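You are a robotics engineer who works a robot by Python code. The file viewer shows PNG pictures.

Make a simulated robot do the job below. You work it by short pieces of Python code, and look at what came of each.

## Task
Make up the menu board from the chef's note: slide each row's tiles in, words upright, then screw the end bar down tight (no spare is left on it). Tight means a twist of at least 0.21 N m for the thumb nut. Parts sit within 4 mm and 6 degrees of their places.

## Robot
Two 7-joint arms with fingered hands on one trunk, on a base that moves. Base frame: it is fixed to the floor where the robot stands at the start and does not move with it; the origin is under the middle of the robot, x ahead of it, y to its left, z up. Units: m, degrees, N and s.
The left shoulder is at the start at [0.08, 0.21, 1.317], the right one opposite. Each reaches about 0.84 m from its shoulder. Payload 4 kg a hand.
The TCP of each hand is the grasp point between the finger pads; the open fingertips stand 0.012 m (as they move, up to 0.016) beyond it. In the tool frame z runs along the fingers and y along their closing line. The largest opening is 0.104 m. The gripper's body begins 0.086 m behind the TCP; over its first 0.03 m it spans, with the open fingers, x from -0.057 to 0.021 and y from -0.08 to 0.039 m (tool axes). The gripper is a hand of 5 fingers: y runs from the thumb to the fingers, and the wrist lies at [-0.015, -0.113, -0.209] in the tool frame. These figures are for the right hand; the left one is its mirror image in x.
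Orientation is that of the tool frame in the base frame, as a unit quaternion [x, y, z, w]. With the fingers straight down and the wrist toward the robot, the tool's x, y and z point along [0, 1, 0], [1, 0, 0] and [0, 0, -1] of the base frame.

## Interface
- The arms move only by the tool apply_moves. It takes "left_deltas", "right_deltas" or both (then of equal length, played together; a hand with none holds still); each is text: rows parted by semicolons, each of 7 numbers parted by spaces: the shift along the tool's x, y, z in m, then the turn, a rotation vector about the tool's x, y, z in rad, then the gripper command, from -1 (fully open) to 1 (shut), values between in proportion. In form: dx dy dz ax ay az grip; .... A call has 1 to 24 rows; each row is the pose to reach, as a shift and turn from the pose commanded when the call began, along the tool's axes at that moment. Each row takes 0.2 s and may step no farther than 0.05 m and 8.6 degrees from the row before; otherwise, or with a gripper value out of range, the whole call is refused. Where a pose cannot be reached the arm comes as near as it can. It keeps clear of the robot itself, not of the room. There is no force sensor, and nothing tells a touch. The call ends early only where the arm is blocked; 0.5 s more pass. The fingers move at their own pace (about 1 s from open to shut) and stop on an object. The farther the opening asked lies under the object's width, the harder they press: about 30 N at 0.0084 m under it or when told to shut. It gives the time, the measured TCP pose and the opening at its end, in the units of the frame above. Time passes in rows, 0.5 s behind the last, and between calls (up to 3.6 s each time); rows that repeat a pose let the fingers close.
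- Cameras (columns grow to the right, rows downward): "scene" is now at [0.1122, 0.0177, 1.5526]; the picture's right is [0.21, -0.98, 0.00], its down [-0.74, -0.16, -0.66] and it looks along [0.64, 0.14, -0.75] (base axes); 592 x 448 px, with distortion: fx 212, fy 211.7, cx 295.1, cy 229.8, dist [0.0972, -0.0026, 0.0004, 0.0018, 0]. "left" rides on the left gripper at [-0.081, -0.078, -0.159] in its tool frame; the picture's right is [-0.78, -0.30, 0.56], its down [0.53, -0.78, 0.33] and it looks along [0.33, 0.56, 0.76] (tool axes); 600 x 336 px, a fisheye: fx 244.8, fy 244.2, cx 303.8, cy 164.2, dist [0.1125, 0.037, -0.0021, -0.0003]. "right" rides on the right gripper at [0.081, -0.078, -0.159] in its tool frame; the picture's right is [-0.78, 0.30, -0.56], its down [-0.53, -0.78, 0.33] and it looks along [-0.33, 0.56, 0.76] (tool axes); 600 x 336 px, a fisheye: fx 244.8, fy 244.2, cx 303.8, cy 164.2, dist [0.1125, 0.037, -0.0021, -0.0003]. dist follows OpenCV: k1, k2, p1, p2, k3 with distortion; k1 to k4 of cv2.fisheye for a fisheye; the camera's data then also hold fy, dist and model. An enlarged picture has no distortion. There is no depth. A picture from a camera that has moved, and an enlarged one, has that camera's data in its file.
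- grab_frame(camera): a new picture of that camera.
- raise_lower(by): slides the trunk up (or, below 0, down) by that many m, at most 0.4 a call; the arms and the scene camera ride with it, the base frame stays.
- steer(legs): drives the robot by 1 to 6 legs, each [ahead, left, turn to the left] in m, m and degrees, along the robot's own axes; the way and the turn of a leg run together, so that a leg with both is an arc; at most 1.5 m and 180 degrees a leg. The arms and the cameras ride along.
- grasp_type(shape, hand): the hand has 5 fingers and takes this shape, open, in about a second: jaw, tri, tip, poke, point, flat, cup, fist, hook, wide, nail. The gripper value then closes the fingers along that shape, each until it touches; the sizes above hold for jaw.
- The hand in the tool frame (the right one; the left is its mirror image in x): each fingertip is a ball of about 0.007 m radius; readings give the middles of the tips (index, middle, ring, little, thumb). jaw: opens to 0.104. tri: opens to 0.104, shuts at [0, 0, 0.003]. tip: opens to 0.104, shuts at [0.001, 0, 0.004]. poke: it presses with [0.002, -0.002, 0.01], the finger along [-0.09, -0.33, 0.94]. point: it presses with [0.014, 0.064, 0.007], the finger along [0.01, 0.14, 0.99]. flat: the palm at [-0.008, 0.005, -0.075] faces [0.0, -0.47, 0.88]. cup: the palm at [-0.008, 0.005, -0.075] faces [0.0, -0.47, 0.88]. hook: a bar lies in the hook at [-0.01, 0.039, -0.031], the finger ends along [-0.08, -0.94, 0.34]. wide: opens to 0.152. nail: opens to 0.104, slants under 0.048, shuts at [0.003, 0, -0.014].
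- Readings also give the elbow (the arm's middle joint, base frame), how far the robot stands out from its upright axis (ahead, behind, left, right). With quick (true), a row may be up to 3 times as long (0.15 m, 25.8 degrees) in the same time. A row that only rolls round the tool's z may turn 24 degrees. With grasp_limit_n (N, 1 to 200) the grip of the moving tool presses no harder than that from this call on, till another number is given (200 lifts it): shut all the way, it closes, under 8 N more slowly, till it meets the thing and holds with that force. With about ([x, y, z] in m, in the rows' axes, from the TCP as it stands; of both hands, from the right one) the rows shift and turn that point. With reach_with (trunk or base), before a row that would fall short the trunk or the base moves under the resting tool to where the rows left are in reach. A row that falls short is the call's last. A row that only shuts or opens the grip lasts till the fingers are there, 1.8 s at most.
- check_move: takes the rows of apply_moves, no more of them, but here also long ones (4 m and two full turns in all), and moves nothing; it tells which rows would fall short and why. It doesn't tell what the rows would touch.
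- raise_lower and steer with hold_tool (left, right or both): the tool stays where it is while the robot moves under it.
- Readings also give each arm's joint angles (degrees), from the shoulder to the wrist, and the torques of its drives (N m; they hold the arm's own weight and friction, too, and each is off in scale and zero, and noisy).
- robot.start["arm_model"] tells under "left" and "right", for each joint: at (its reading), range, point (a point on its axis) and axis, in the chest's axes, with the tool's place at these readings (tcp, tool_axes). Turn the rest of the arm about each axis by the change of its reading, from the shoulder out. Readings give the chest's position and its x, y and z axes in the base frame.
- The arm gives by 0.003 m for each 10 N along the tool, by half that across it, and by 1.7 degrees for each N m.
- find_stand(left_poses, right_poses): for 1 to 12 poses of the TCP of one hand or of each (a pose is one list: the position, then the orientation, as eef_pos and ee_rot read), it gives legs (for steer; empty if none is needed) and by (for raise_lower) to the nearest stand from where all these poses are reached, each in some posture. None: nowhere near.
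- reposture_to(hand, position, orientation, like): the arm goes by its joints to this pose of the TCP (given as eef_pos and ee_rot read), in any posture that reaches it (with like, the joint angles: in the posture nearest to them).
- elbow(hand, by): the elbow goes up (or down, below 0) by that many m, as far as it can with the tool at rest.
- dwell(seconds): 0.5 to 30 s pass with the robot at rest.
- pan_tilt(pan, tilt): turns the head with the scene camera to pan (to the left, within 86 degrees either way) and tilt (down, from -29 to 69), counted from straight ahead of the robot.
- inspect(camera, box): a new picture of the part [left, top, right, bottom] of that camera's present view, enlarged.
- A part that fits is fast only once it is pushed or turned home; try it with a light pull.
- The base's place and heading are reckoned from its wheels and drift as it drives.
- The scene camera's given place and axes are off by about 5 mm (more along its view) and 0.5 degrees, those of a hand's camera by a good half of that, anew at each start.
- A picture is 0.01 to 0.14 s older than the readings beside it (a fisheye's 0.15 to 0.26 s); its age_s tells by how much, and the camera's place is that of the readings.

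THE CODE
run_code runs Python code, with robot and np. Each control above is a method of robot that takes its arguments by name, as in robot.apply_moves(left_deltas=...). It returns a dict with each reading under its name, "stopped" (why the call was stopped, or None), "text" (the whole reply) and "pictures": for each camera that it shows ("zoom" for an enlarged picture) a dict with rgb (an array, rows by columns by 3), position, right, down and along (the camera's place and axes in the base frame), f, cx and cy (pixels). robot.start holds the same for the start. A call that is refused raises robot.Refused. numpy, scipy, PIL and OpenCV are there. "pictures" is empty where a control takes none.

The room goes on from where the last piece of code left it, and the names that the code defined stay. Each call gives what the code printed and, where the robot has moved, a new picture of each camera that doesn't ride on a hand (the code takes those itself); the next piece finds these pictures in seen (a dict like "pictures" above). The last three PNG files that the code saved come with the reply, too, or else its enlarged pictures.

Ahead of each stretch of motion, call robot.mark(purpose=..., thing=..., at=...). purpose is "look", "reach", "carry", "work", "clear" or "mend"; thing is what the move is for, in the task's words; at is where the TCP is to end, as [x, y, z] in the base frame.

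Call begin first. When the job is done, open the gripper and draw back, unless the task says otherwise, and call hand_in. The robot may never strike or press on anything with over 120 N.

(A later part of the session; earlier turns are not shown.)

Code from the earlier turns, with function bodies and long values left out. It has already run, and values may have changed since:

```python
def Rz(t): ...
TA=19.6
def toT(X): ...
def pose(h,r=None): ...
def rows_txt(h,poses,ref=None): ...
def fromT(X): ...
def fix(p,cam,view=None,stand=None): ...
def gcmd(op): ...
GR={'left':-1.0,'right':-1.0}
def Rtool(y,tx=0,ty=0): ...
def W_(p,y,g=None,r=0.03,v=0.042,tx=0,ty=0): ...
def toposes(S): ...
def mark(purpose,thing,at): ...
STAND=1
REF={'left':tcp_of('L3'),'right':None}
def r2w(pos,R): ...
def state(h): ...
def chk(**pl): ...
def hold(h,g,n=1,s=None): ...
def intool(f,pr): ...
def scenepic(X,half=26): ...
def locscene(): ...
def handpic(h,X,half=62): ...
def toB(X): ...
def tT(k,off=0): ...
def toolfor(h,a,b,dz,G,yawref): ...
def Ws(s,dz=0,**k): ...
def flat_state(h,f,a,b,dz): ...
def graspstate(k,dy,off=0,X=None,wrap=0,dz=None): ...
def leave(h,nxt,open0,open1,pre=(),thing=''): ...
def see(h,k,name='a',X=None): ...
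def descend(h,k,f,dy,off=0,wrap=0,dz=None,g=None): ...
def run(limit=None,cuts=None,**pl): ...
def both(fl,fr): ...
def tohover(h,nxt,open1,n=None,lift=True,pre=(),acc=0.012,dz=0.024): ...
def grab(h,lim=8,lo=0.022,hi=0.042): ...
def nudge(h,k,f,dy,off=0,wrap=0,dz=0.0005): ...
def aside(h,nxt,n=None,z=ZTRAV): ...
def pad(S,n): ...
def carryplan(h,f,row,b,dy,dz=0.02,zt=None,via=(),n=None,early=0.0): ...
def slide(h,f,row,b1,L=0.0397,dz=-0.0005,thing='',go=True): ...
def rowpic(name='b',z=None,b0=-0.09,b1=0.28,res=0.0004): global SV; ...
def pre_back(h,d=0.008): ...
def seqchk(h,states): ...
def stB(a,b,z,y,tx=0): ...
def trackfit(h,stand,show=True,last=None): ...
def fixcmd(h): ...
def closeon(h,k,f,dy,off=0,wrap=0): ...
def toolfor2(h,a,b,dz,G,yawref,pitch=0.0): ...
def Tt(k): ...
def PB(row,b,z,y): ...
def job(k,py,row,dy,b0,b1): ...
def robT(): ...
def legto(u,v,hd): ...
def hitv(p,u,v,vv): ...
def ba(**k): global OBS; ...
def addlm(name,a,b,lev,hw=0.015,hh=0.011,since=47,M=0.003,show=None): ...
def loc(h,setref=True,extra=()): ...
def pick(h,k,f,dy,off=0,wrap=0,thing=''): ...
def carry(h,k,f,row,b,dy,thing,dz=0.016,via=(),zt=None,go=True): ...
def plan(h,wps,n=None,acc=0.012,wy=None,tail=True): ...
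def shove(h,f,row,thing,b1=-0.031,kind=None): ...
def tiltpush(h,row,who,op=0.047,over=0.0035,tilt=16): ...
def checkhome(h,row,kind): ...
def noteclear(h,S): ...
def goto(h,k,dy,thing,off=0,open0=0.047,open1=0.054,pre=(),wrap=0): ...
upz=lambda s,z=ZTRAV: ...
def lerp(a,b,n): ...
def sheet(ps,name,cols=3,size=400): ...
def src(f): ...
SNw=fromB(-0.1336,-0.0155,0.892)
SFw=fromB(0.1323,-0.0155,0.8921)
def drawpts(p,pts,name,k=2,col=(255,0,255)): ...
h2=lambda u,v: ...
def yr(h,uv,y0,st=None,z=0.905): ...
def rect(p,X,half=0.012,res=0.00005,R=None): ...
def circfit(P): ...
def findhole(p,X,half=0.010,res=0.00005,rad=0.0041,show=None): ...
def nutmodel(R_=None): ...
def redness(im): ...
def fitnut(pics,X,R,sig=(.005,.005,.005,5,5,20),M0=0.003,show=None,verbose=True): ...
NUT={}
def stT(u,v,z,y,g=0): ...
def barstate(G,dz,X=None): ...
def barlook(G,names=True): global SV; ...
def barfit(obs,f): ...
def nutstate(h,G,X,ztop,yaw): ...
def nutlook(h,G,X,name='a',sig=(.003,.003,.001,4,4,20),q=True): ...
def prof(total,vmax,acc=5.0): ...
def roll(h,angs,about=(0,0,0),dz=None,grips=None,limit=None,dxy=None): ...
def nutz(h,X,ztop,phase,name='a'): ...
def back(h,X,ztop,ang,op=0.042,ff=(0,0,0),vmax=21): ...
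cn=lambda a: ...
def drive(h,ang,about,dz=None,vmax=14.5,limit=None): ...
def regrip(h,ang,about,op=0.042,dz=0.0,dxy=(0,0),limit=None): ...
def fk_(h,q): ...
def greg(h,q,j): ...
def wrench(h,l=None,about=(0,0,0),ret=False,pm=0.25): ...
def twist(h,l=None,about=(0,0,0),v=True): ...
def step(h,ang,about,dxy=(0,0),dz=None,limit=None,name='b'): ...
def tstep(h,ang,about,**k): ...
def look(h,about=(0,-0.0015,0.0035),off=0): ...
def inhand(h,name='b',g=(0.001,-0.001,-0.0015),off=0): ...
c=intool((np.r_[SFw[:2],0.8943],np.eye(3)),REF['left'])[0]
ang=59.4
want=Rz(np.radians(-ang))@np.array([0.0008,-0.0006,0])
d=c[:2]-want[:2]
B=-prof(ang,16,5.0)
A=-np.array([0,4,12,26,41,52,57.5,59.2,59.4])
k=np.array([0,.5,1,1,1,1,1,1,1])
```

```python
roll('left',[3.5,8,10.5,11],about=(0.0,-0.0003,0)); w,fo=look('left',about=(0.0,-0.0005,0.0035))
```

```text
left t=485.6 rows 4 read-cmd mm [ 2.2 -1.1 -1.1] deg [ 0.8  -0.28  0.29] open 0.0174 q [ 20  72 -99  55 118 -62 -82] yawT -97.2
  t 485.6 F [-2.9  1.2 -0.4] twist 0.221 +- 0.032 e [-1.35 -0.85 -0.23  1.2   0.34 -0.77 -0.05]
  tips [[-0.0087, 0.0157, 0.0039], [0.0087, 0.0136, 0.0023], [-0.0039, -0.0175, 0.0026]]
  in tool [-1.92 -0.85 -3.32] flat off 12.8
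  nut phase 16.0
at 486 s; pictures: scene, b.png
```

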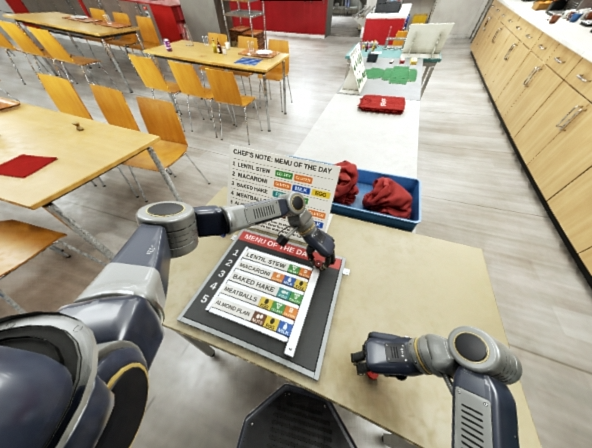

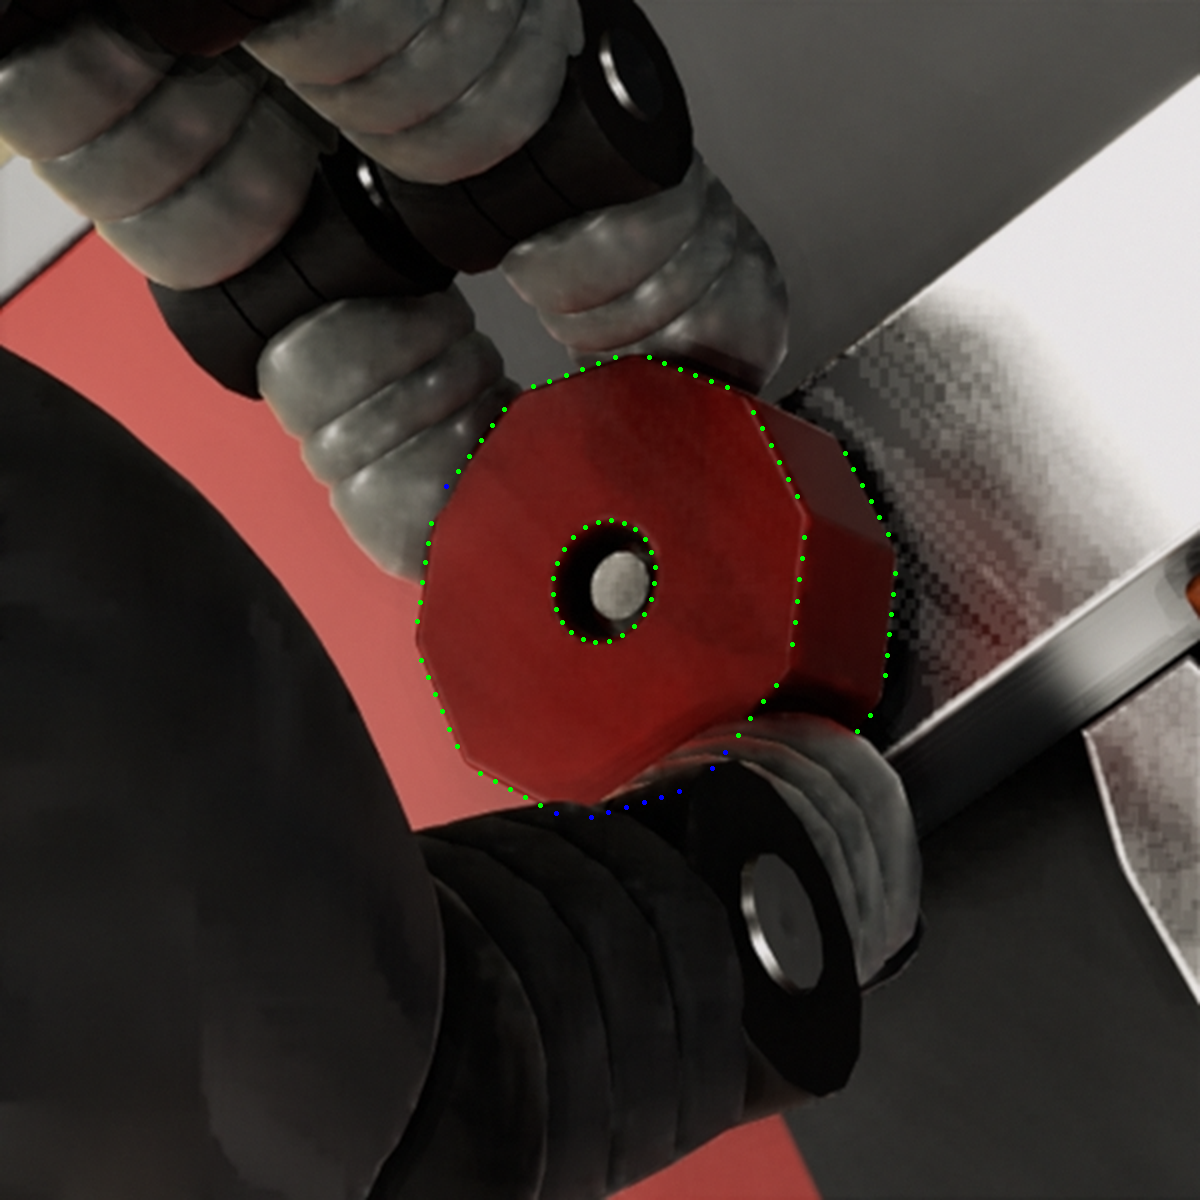

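```python
roll('left',[0,0,4,10,14,15],about=(-0.0005,-0.0005,0),limit=26); w,fo=look('left',about=(-0.002,-0.0008,0.0035))
```

```text
left t=487.1 rows 6 read-cmd mm [ 2.7 -1.4 -1. ] deg [ 0.76 -0.08 -0.11] open 0.0156 q [ 13  73 -98  44 121 -74 -98] yawT -112.2
  t 487.1 F [-2.6  1.2 -0.8] twist 0.417 +- 0.031 e [-0.99 -0.58 -0.35  1.41  0.15 -0.91 -0.21]
  tips [[-0.0087, 0.0157, 0.0039], [0.0099, 0.0135, 0.0032], [-0.0039, -0.0176, 0.0031]]
  in tool [-2.1  -0.65 -2.73] flat off 3.4
  nut phase 10.4
at 487 s; pictures: scene, b.png
```

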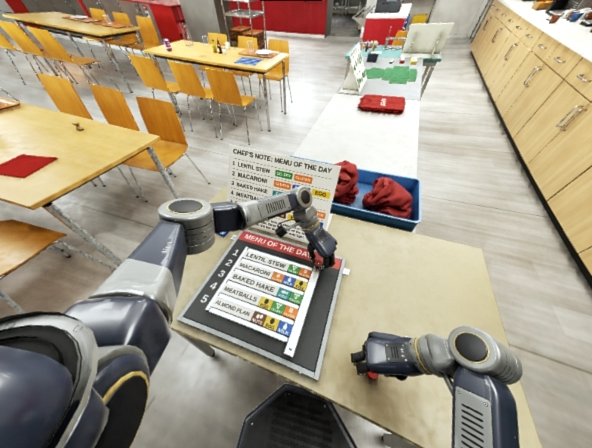

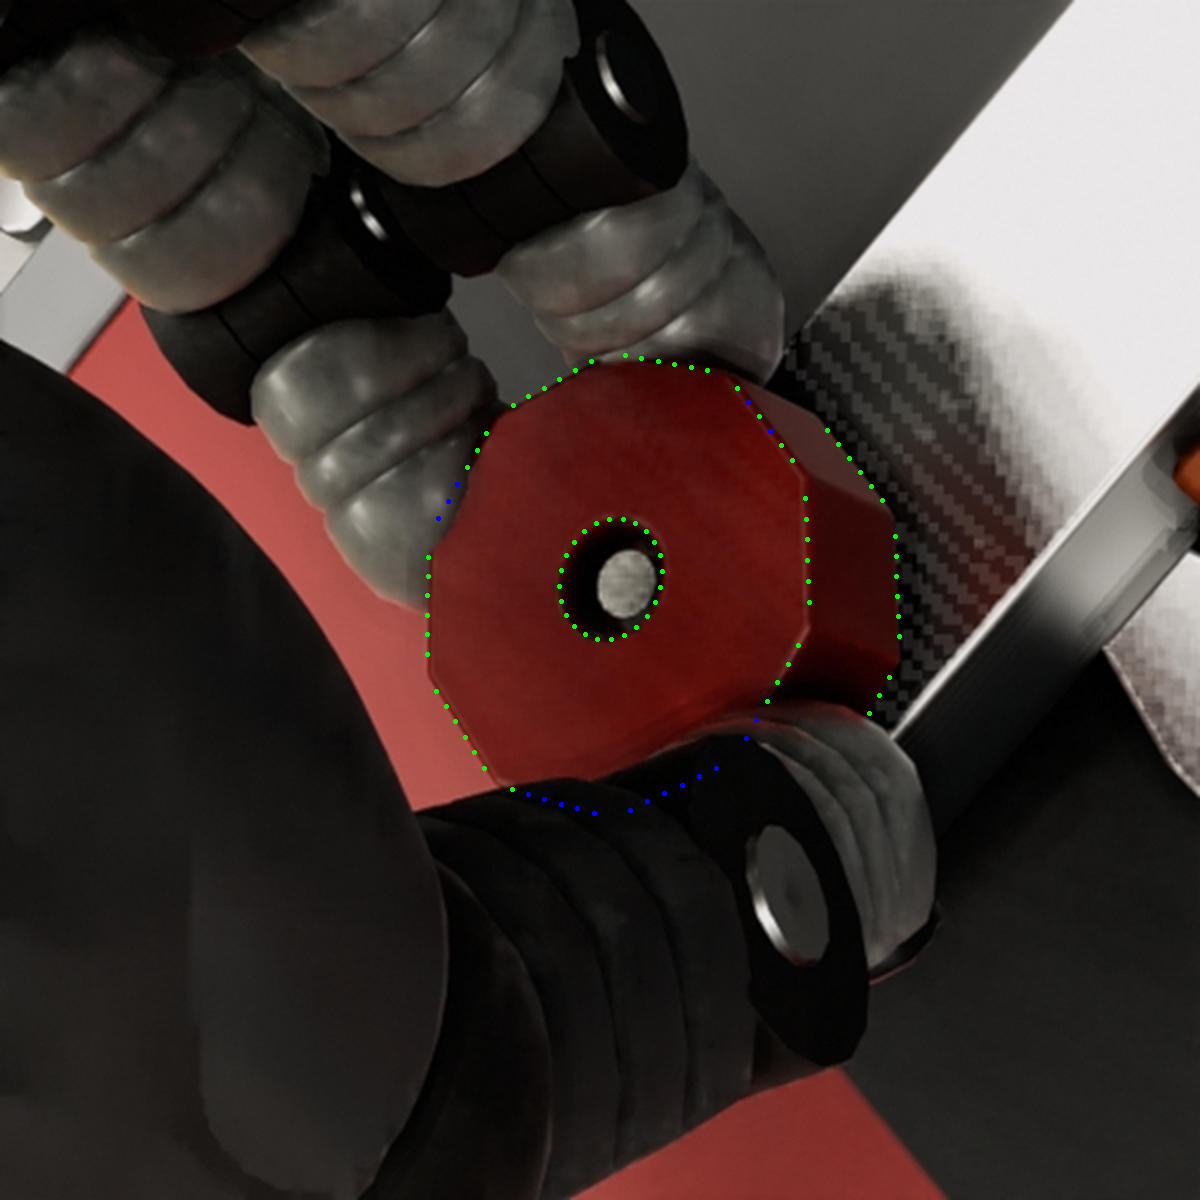

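```python
loc('right'); ph=handpic('right',NUT['R'][0],50); nr=fitnut([ph],*NUT['R'],sig=(.005,.005,.0003,.2,.2,20),show='a'); print('in tool',intool(nr,REF['right'])[0]*1e3, (state('right')[3]-TA-11.2)%36-18)
restL=stT(0.64,0.14,0.99,-75)
base=[stT(0.606,-0.4065,0.866,101),stT(0.606,-0.4065,0.92,101),stT(0.59,-0.3,0.925,120)]
for y0 in (150,170,190):
    sr=base+[stT(0.577,-0.202,0.92,y0)]+[stT(0.577,-0.202,0.897,y) for y in np.linspace(y0,y0-285,20)]
    print(y0,chk(left=np.array([restL]*len(sr)),right=np.array(sr)))
```

```text
R190 19 matches
R190 n 19 med 0.06 seen-ref mm [-0.4  0.9  0.1] deg [0.02 0.06 0.01] T [ 0.6052 -0.405   0.8893]
nut n 100 med mm 0.076 T [ 0.6062 -0.4073  0.8662] tilt [-0.1 -0. ] phase T 11.3
in tool [-0.6229 -2.3967 23.1021] -0.2865095734772609
150 right hand would fall short: row 18, 19, 20, 21, 22, 23, 24 (row 18: joint 1, 6 at its end (1 is at the shoulder); short by 0.003 m and 12.0 degrees; another posture of the arm reaches the last pose; with reach_with the robot looks for a place from which the rows are in reach)
170 right hand would fall short: row 19, 20, 21, 22, 23, 24 (row 19: joint 1, 6 at its end (1 is at the shoulder); short by 0.001 m and 7.0 degrees; another posture of the arm reaches the last pose; with reach_with the robot looks for a place from which the rows are in reach)
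190 right hand would fall short: row 18, 22, 23, 24 (row 18: the arm would meet the robot's body; short by 0.0 m and 7.0 degrees; another posture of the arm reaches the last pose; with reach_with the robot looks for a place from which the rows are in reach)
at 487 s; pictures: scene, a.png
```

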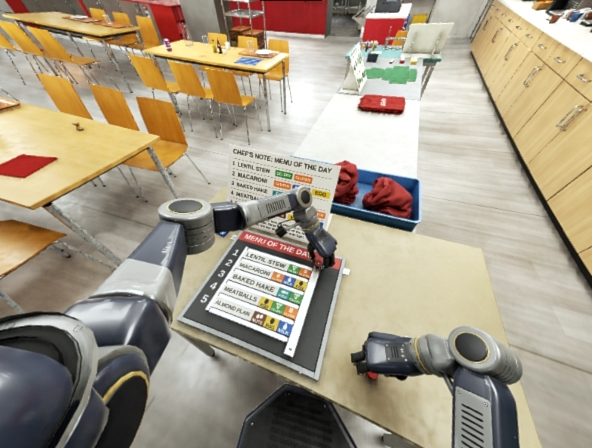

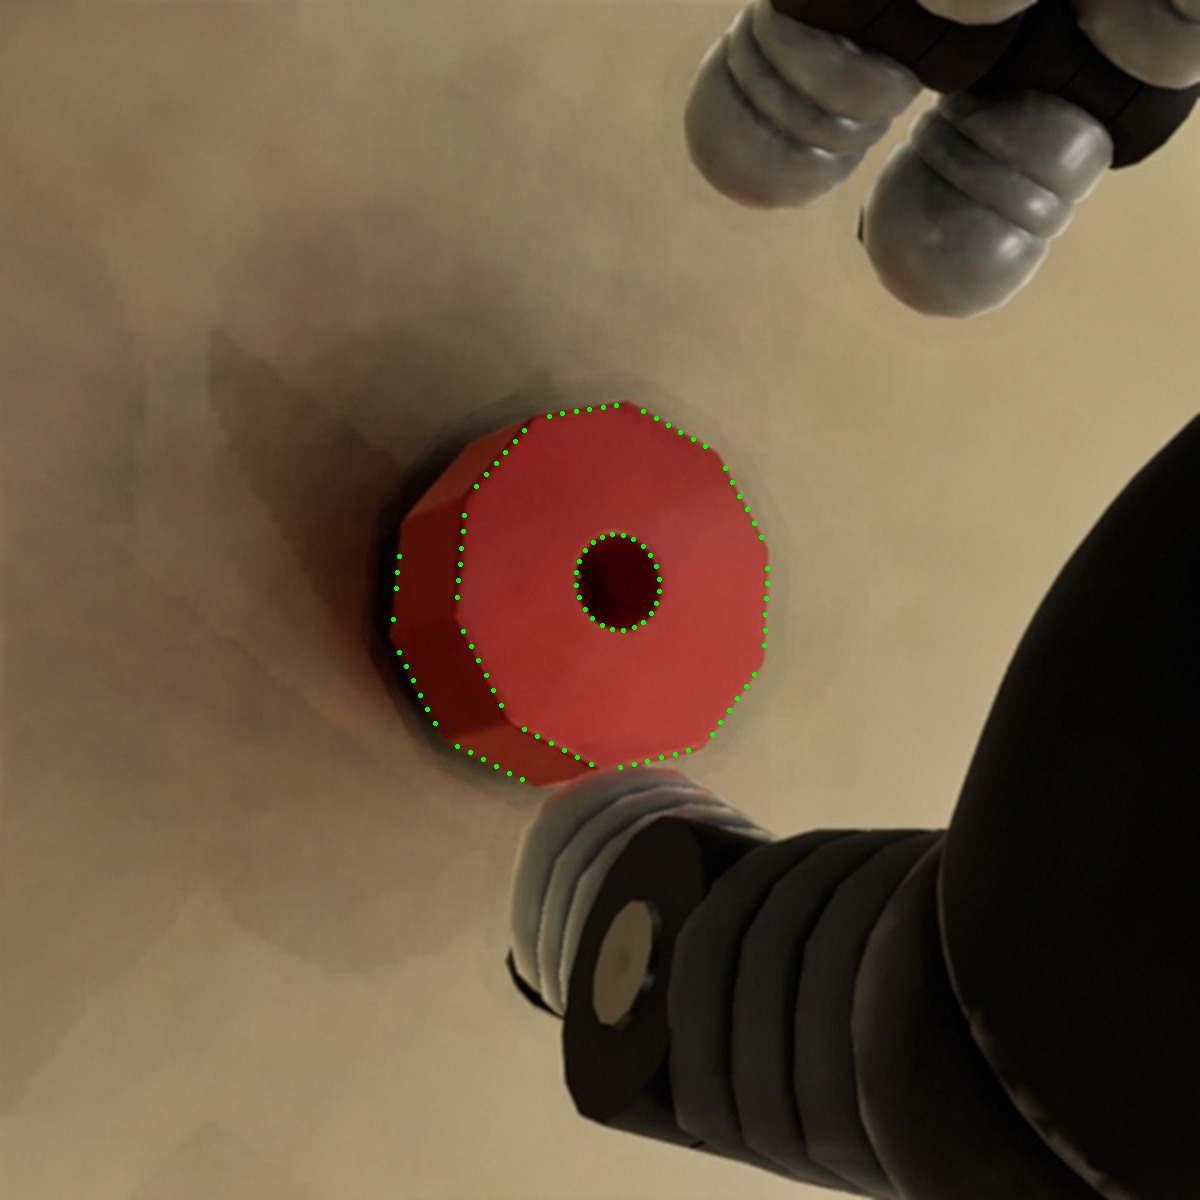

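```python
for y1 in (250,275,300):
    sr=base+[stT(0.583,-0.25,0.925,160),stT(0.577,-0.202,0.92,200)]+[stT(0.577,-0.202,0.9,y) for y in np.linspace(220,y1,4)]+[stT(0.577,-0.202,0.897,y) for y in np.linspace(y1,y1-252,15)]
    print(y1,chk(left=np.array([restL]*len(sr)),right=np.array(sr)))
r=robot.check_move(right_deltas=rows_txt('right',toposes(np.array(sr[:6])),REF['right'])); print(r['text'])
```

```text
250 every row is in reach
275 every row is in reach
300 right hand would fall short: row 9, 10 (row 9: joint 7 at its end (1 is at the shoulder); short by 0.001 m and 3.0 degrees; another posture of the arm reaches the last pose; with reach_with the robot looks for a place from which the rows are in reach)
every row is in reach
right fingertips at the last pose, as now bent (base frame): [[0.601, -0.022, 0.895], [0.586, -0.015, 0.895], [0.589, 0.024, 0.955], [0.58, 0.031, 0.961], [0.622, 0.03, 0.896]]
at 487 s; pictures: scene
```

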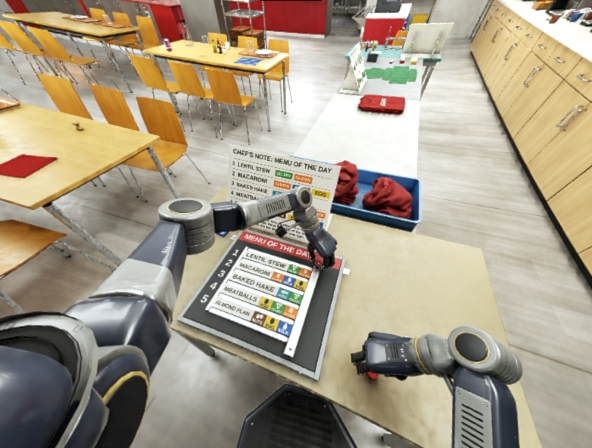

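```python
s=state('left'); g=GR['left']; GR['left']=gcmd(0.046)
up=upz(s,0.935); up[4:6]=0
SL=np.vstack([hold('left',gcmd(0.046),2),plan('left',[Ws(up,r=0.02,v=0.015),Ws(restL,g=gcmd(0.06))],acc=0.008)]); GR['left']=g
gR=np.r_[nr[0][:2],0.8662-0.0008,TA+11.3+18+72,0,0,0]; gR[:3]-=Rtool(gR[3])[:,1]*(-0.0002)
SR=plan('right',[Ws(gR,0.014,g=gcmd(0.040),r=0.004,v=0.006),Ws(gR,v=0.004)],n=len(SL)-2,acc=0.004); SR=np.vstack([hold('right',GR['right'],2),SR])
t=chk(left=SL,right=SR); print(len(SL),len(SR),t,noteclear('left',SL)); assert 'every' in t
mark('clear','thumb nut on the far stud',restL[:3]); run(left=SL,right=SR)
loc('right'); ph=handpic('right',nr[0],50); nr=fitnut([ph],*nr,sig=(.005,.005,.0003,.2,.2,20),show='a'); print('in tool',intool(nr,REF['right'])[0]*1e3)
SV=locscene(); ps=fix(scenepic(SFw,14),'scene',SV,STAND); nf=fitnut([ps],np.r_[SFw[:2],0.8943],Rz(np.radians(TA+10.4)),sig=(.0003,.0003,.002,.3,.3,20),show='b')
```

```text
21 21 every row is in reach 0.056
left t=493.3 rows 21 read-cmd mm [ 0.3 -1.7 -0.5] deg [ 0.11 -0.4   0.12] open 0.0586 q [  90   84 -100   85  123  -79  -94] chest z 1.2799
right t=493.3 rows 21 read-cmd mm [ 1.   1.  -0.5] deg [ 0.11 -0.03  0.11] open 0.039 q [   3  -14    8  115   40 -108  -94] chest z 1.2799
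R191 21 matches
R191 n 21 med 0.04 seen-ref mm [-0.5  0.1 -0.3] deg [0.07 0.03 0.1 ] T [ 0.6057 -0.4068  0.8651]
nut n 104 med mm 0.064 T [ 0.6061 -0.4075  0.8666] tilt [ 0. -0.] phase T 11.0
in tool [-0.2436 -0.7311 -1.4971]
S192 29 matches
S192 0.06176862527968321 [-0.0006 -0.0004 -0.0005 -0.0007  0.0001  0.0002]
nut n 80 med mm 0.103 T [ 0.8425 -0.203   0.8939] tilt [ 0.1 -0. ] phase T 10.6
at 493 s; pictures: scene, a.png, b.png
```

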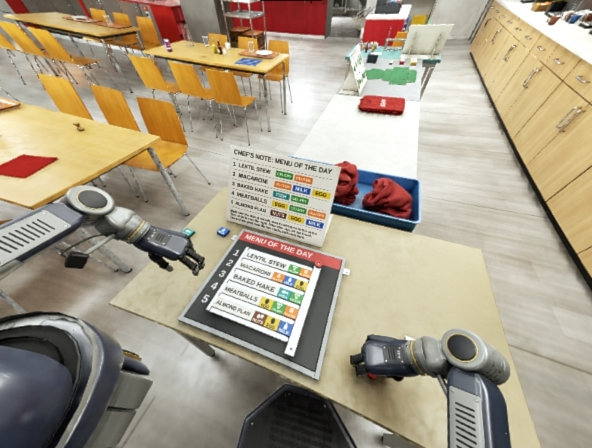

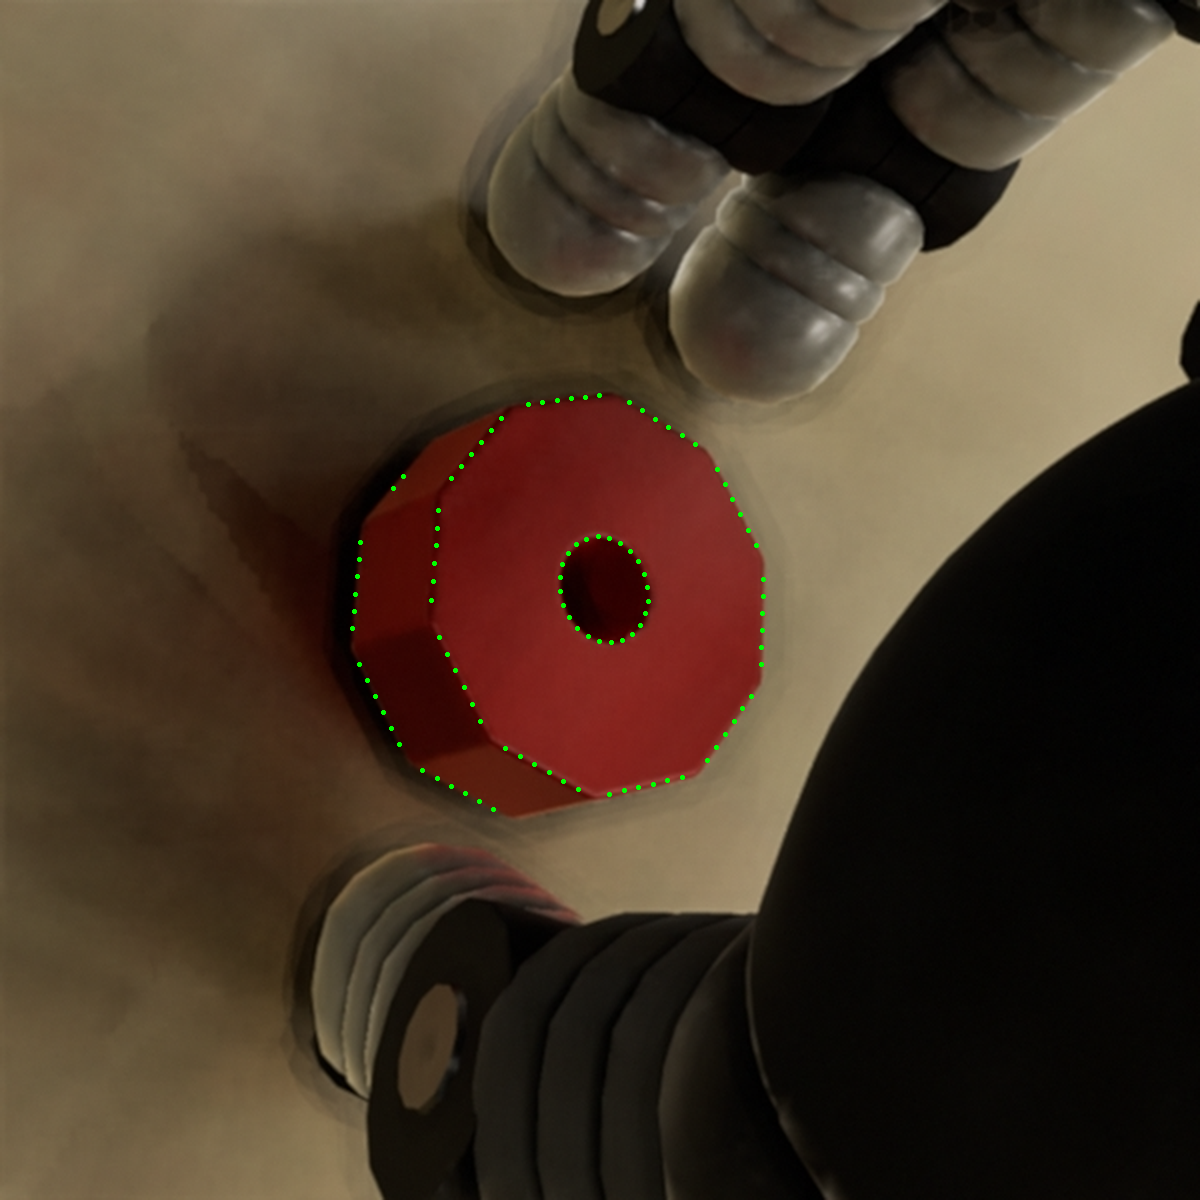

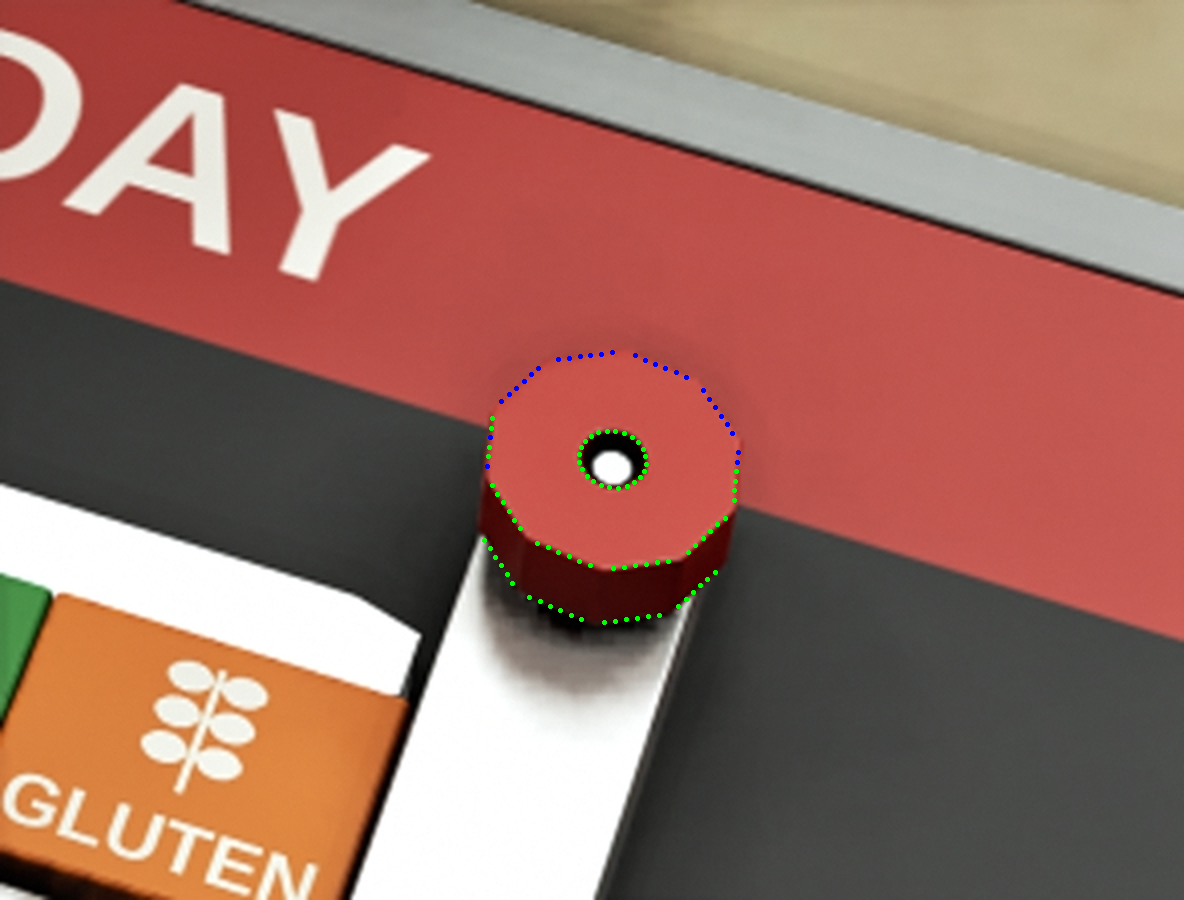

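```python
mark('reach','thumb nut for the near stud',state('right')[:3]); run(limit=11,right=hold('right',1.0,4))
n2,GN=nutlook('right',intool(nr,REF['right']),SNw)
hR=nutstate('right',(np.array([GN[0][0],GN[0][1],-0.0012]),),SNw,0.9135,TA+264); s=state('right')
m=upz(hR,0.926)
SR=plan('right',[Ws(upz(s,0.90),r=0.015,v=0.02),W_(fromT([0.598,-0.35,0.926]),TA+135,r=0.03),Ws(m,r=0.008),Ws(hR,v=0.008)],acc=0.008); t=chk(right=SR); print(len(SR),t)
print(np.array([np.r_[toT(x[:3]),x[3]-TA] for x in SR]).round(3)[::2])
```

```text
right t=495.2 rows 4 read-cmd mm [ 1.3  0.7 -0.2] deg [ 0.05 -0.06  0.01] open 0.0208 q [   3  -14    8  116   40 -108  -94] chest z 1.2799
R193 21 matches
R193 n 21 med 0.04 seen-ref mm [ 0.4 -0.3 -0.1] deg [-0.02 -0.   -0.02] T [ 0.606  -0.4072  0.865 ]
nut n 96 med mm 0.062 T [ 0.6059 -0.4066  0.8684] tilt [-0.7  0.7] phase T 16.5
  in tool [-0.02  0.64 -3.34] bottom - stud top (a,b,z) [  30.44 -205.18  -39.64] torq [0.7, 2.48, 0.87, 4.23, 0.97, -0.04, 0.01] tips [[0.009, 0.0153, 0.0039], [-0.0091, 0.0169, 0.0032], [-0.0007, -0.0196, 0.0026]]
29 right hand would fall short: row 7, 8, 9, 10, 11, 12, 13, 14, 15, 16, 17, 18, 19, 20, 21, 22, 23, 24 (row 7: joint 1, 6 at its end (1 is at the shoulder); short by 0.009 m and 5.0 degrees; another posture of the arm reaches the last pose; with reach_with the robot looks for a place from which the rows are in reach)
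[[  0.606  -0.407   0.871 101.349]
 [  0.606  -0.404   0.901 103.1  ]
 [  0.603  -0.389   0.908 112.207]
 [  0.6    -0.363   0.92  127.179]
 [  0.597  -0.34    0.926 143.741]
 [  0.594  -0.321   0.926 160.304]
 [  0.591  -0.302   0.926 176.866]
 [  0.588  -0.282   0.926 193.429]
 [  0.586  -0.263   0.926 209.991]
 [  0.583  -0.244   0.926 226.554]
 [  0.58   -0.225   0.926 243.073]
 [  0.578  -0.21    0.926 256.231]
 [  0.577  -0.202   0.925 263.191]
 [  0.577  -0.201   0.913 264.   ]
 [  0.577  -0.201   0.912 264.   ]]
at 495 s; pictures: scene, a.png
```

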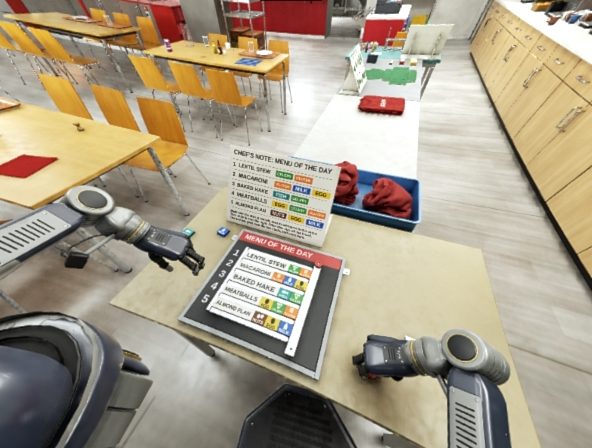

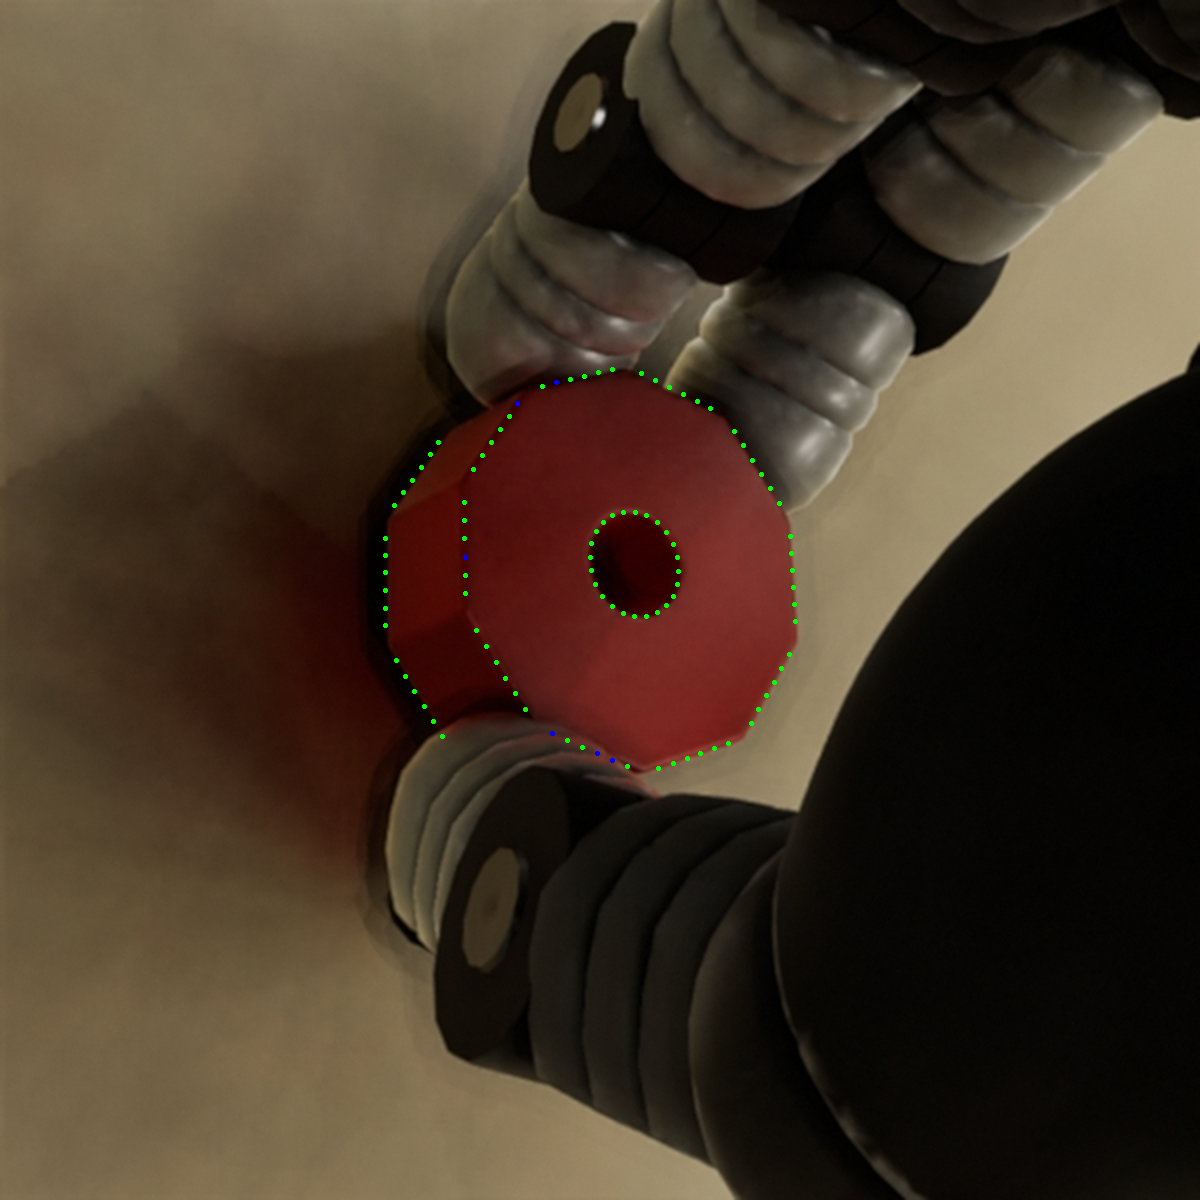

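```python
hR=nutstate('right',(np.array([GN[0][0],GN[0][1],-0.0025]),),SNw,0.9135,TA+264); m=upz(hR,0.922)
cands={}
for nm,via in {'a':[(0.592,-0.31,115),(0.58,-0.225,165)],'b':[(0.59,-0.3,120),(0.583,-0.25,160)],'c':[(0.6,-0.3,105),(0.585,-0.22,140)],'d':[(0.63,-0.33,110),(0.62,-0.25,170)],'e':[(0.59,-0.27,105),(0.578,-0.21,130)],'f':[(0.64,-0.33,125),(0.64,-0.25,190)]}.items():
    S=plan('right',[Ws(upz(s,0.905),r=0.02,v=0.02)]+[W_(fromT([u,v,0.924]),TA+y,r=0.03) for u,v,y in via]+[Ws(m,r=0.008),Ws(hR,v=0.008)],acc=0.008); cands[nm]=S
    print(nm,len(S),chk(right=S)[:150],'|',chk(right=S[:24])[:150])
```

```text
a 31 every row is in reach | every row is in reach
b 31 every row is in reach | every row is in reach
c 32 every row is in reach | every row is in reach
d 31 every row is in reach | every row is in reach
e 33 every row is in reach | every row is in reach
f 29 right hand would fall short: row 6, 7, 8, 9, 10, 11, 12, 13, 14, 15, 16, 17, 18, 19, 20, 21, 22, 23, 24 (row 6: joint 1 at its end (1 is at the should | right hand would fall short: row 7, 8, 9, 10, 11, 12, 13, 14, 15, 16, 17, 18, 19, 20, 21, 22, 23, 24 (row 7: joint 1 at its end (1 is at the shoulder)
at 495 s; pictures: scene
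```

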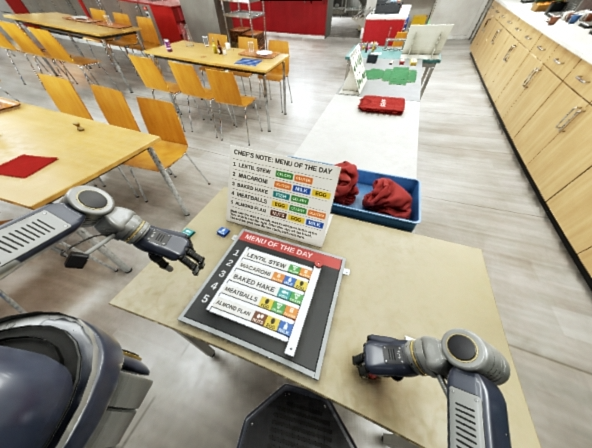

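```python
S=cands['a']; mark('carry','thumb nut for the near stud',hR[:3]); run(cuts=[0,7,31],right=S)
n2,GN=nutlook('right',(np.array([GN[0][0],GN[0][1],-0.0025]),GN[1]),SNw)
loc('left'); pl2=handpic('left',SNw+[0,0,0.008],20); SV=locscene(); ps=fix(scenepic(SNw+[0,0,0.008],16),'scene',SV,STAND)
P_,T_,K_,N_=nutmodel(); pts=[SNw,n2[0],n2[0]-0.016*n2[1][:,2]]+list(n2[0]+P_[K_==1][::3]@n2[1].T); drawpts(pl2,pts,'b'); drawpts(ps,pts,'c')
s=state('right'); print(seqchk('right',[np.r_[s[:2],0.897,s[3]-a,s[4:]] for a in np.linspace(0,256,20)]))
```

```text
right t=502.3 rows 31 read-cmd mm [0.2 1.1 0.1] deg [ 0.11 -0.27  0.31] open 0.0199 q [ -27   76 -106   73   97 -105 -153] chest z 1.2774
R194 7 matches
R194 n 7 med 0.05 seen-ref mm [-0.7  1.  -0.4] deg [ 0.07 -0.17  0.26] T [ 0.5764 -0.1997  0.9106]
nut n 89 med mm 0.069 T [ 0.5746 -0.2002  0.9126] tilt [-1.9  0.6] phase T 35.7
  in tool [-1.75  0.72 -1.95] bottom - stud top (a,b,z) [-1.55  1.08  4.58] torq [1.14, 12.89, 4.86, -0.46, 0.45, -0.68, -0.04] tips [[0.0085, 0.0153, 0.0033], [-0.0091, 0.0164, 0.0038], [-0.0011, -0.0191, 0.0037]]
L195 16 matches
L195 n 15 med 0.08 seen-ref mm [-0.8 -1.6 -1.4] deg [ 0.12 -0.43  0.11] T [0.6388 0.1387 0.9886]
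S196 16 matches
S196 0.06336319445311239 [-0.0003  0.     -0.0003 -0.0002 -0.0001  0.0003]
every row is in reach
at 502 s; pictures: scene, a.png, b.png, c.png
```

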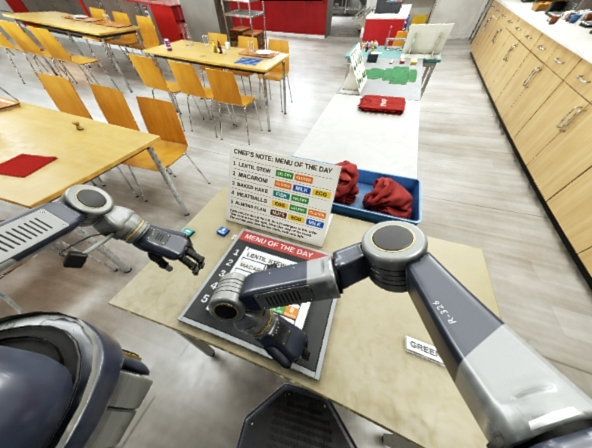

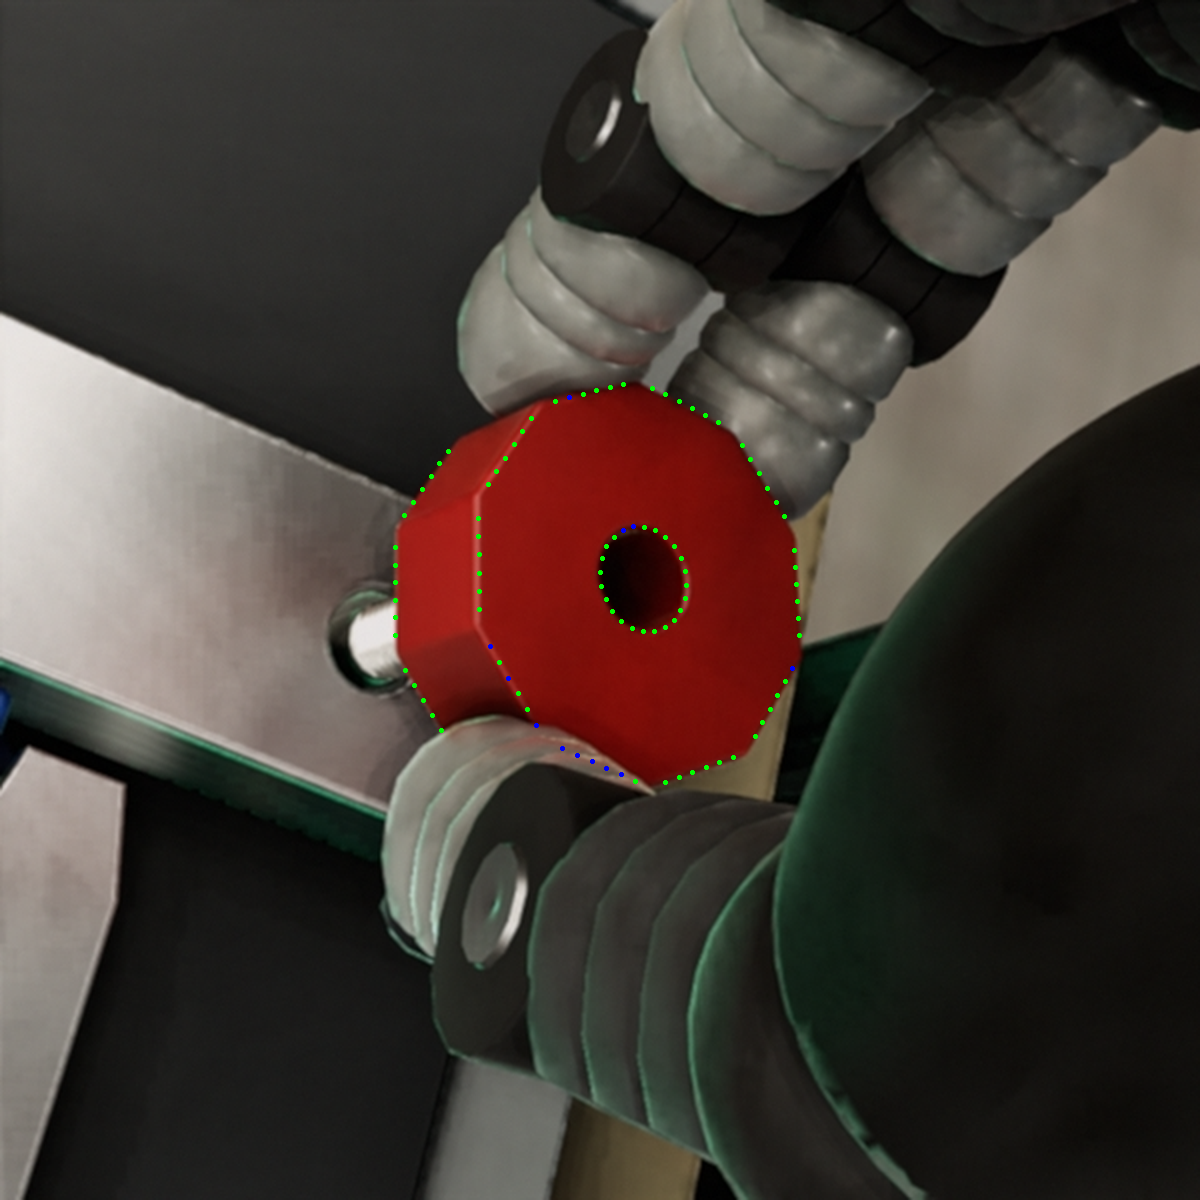

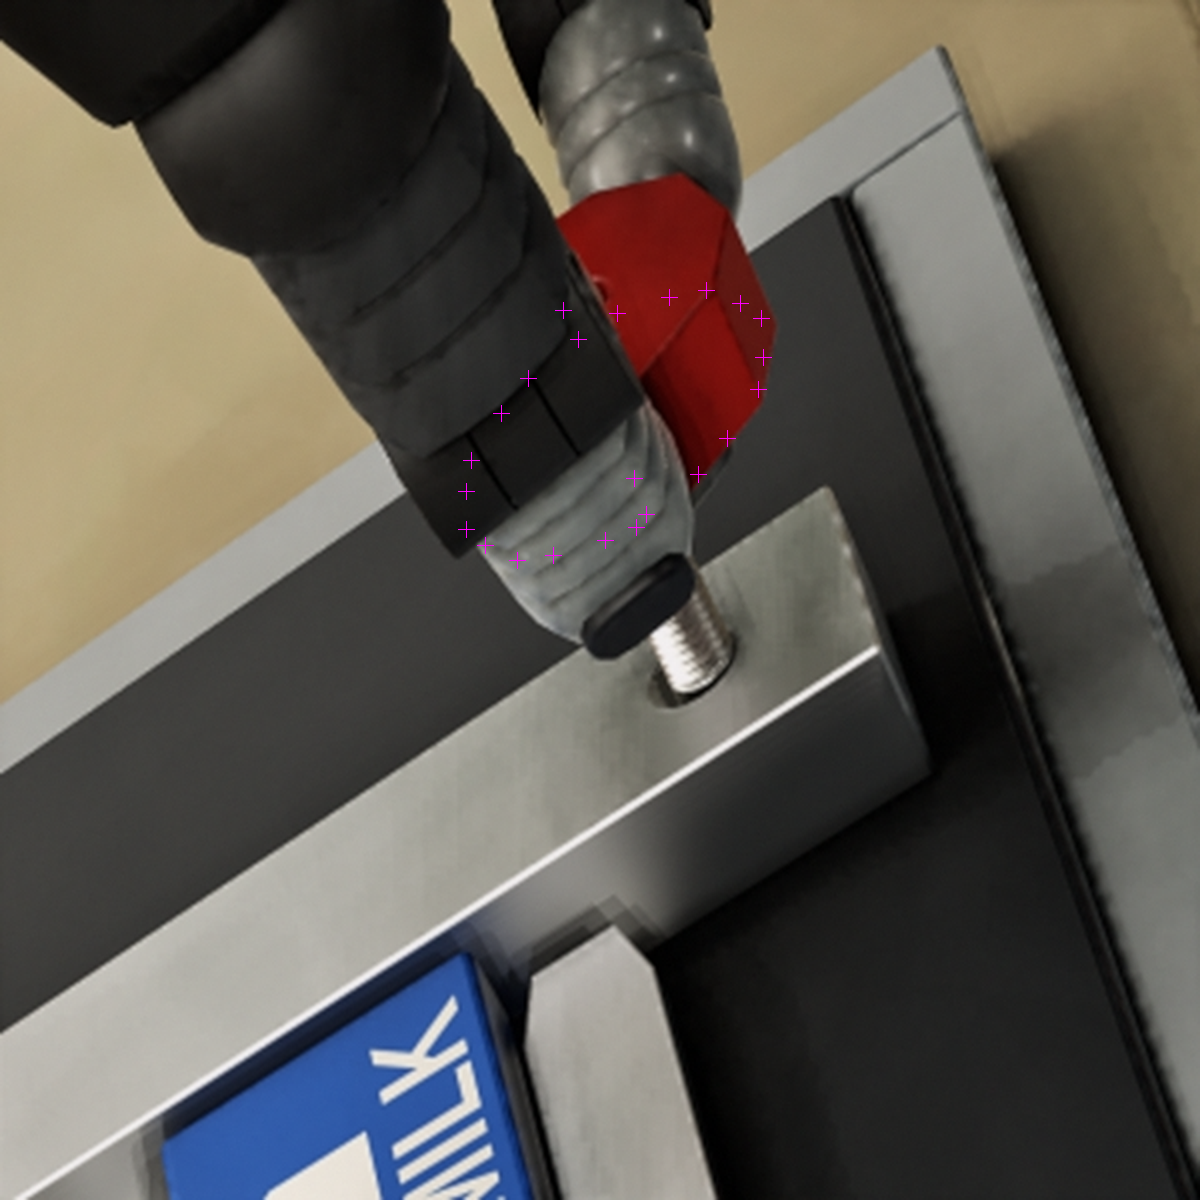

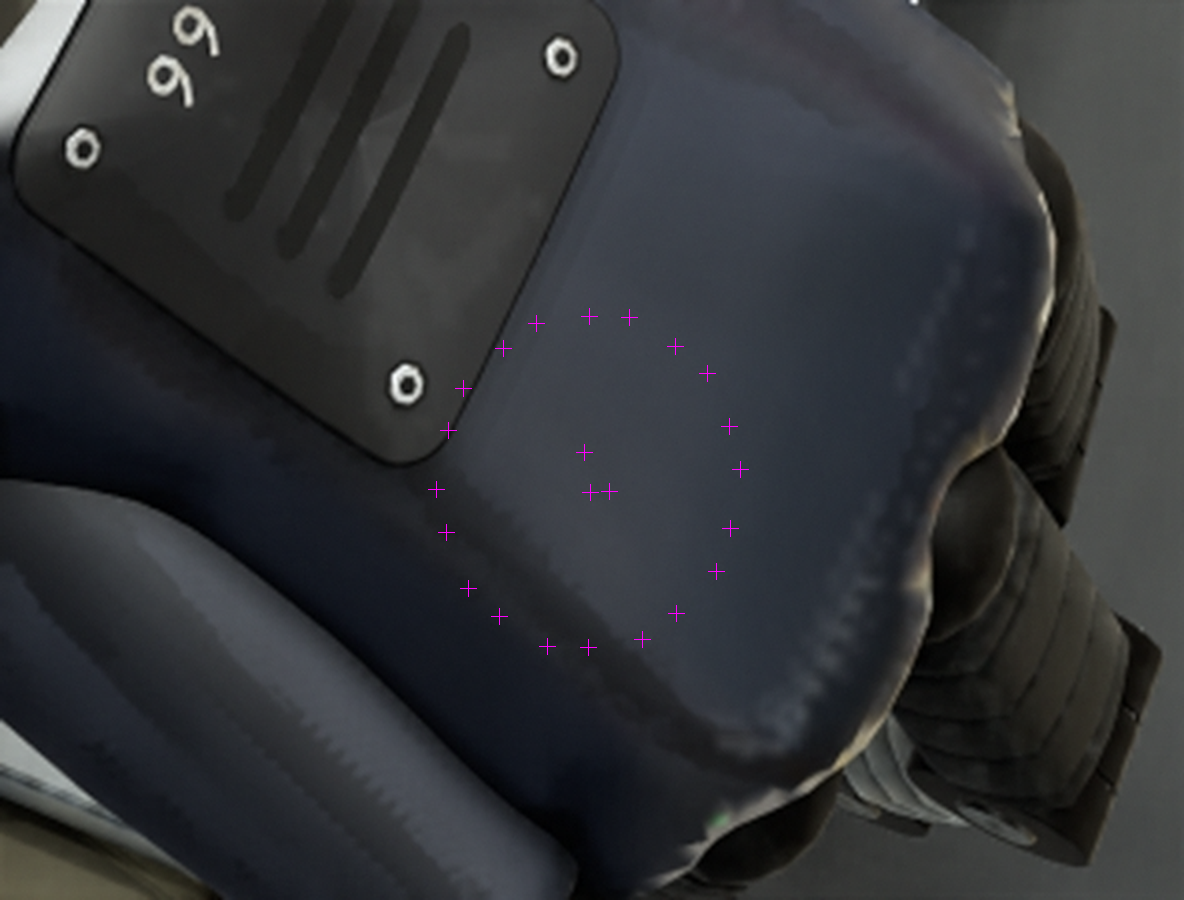

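```python
ph=handpic('right',REF['right'][0],50); n2=fitnut([ph,pl2],*n2,sig=(.003,.003,.002,4,4,20),M0=0.0012); GN=intool(n2,REF['right']); bot=n2[0]-0.016*n2[1][:,2]; print(GN[0]*1e3,(toB(bot)-toB(SNw))*1e3)
s=state('right'); s1=s.copy(); s1[:3]+=SNw+[0,0,0.0012]-bot; print((s1-s)[:3]*1e3)
S=plan('right',[Ws(s1,v=0.002)],acc=0.002); t=chk(right=S); print(len(S),t); assert 'every' in t
mark('carry','thumb nut for the near stud',s1[:3]); run(right=S); n2,GN=nutlook('right',GN,SNw)
```

```text
nut n 131 med mm 0.077 T [ 0.5743 -0.2005  0.9119] tilt [-1.4 -0.4] phase T 34.7
[-2.0619  1.014  -1.3117] [-2.0157  1.0997  3.9426]
[ 2.266  -0.3709 -2.7426]
4 every row is in reach
right t=503.1 rows 4 read-cmd mm [ 2.  -1.  -0.4] deg [-0.07  0.02  0.07] open 0.0199 q [ -27   76 -106   73   97 -105 -153] chest z 1.2774
R197 7 matches
R197 n 7 med 0.06 seen-ref mm [-0.1  0.1  0.4] deg [-0.09  0.02  0.07] T [ 0.5784 -0.2007  0.9083]
nut n 94 med mm 0.069 T [ 0.5768 -0.2009  0.9108] tilt [-2.2  0.1] phase T 35.1
  in tool [-1.46  0.45 -2.51] bottom - stud top (a,b,z) [0.8  0.48 2.81] torq [0.82, 13.12, 4.97, -0.21, 0.5, -0.76, 0.02] tips [[0.0085, 0.0153, 0.0033], [-0.0091, 0.0164, 0.0038], [-0.0011, -0.0191, 0.0037]]
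at 503 s; pictures: scene, a.png
```

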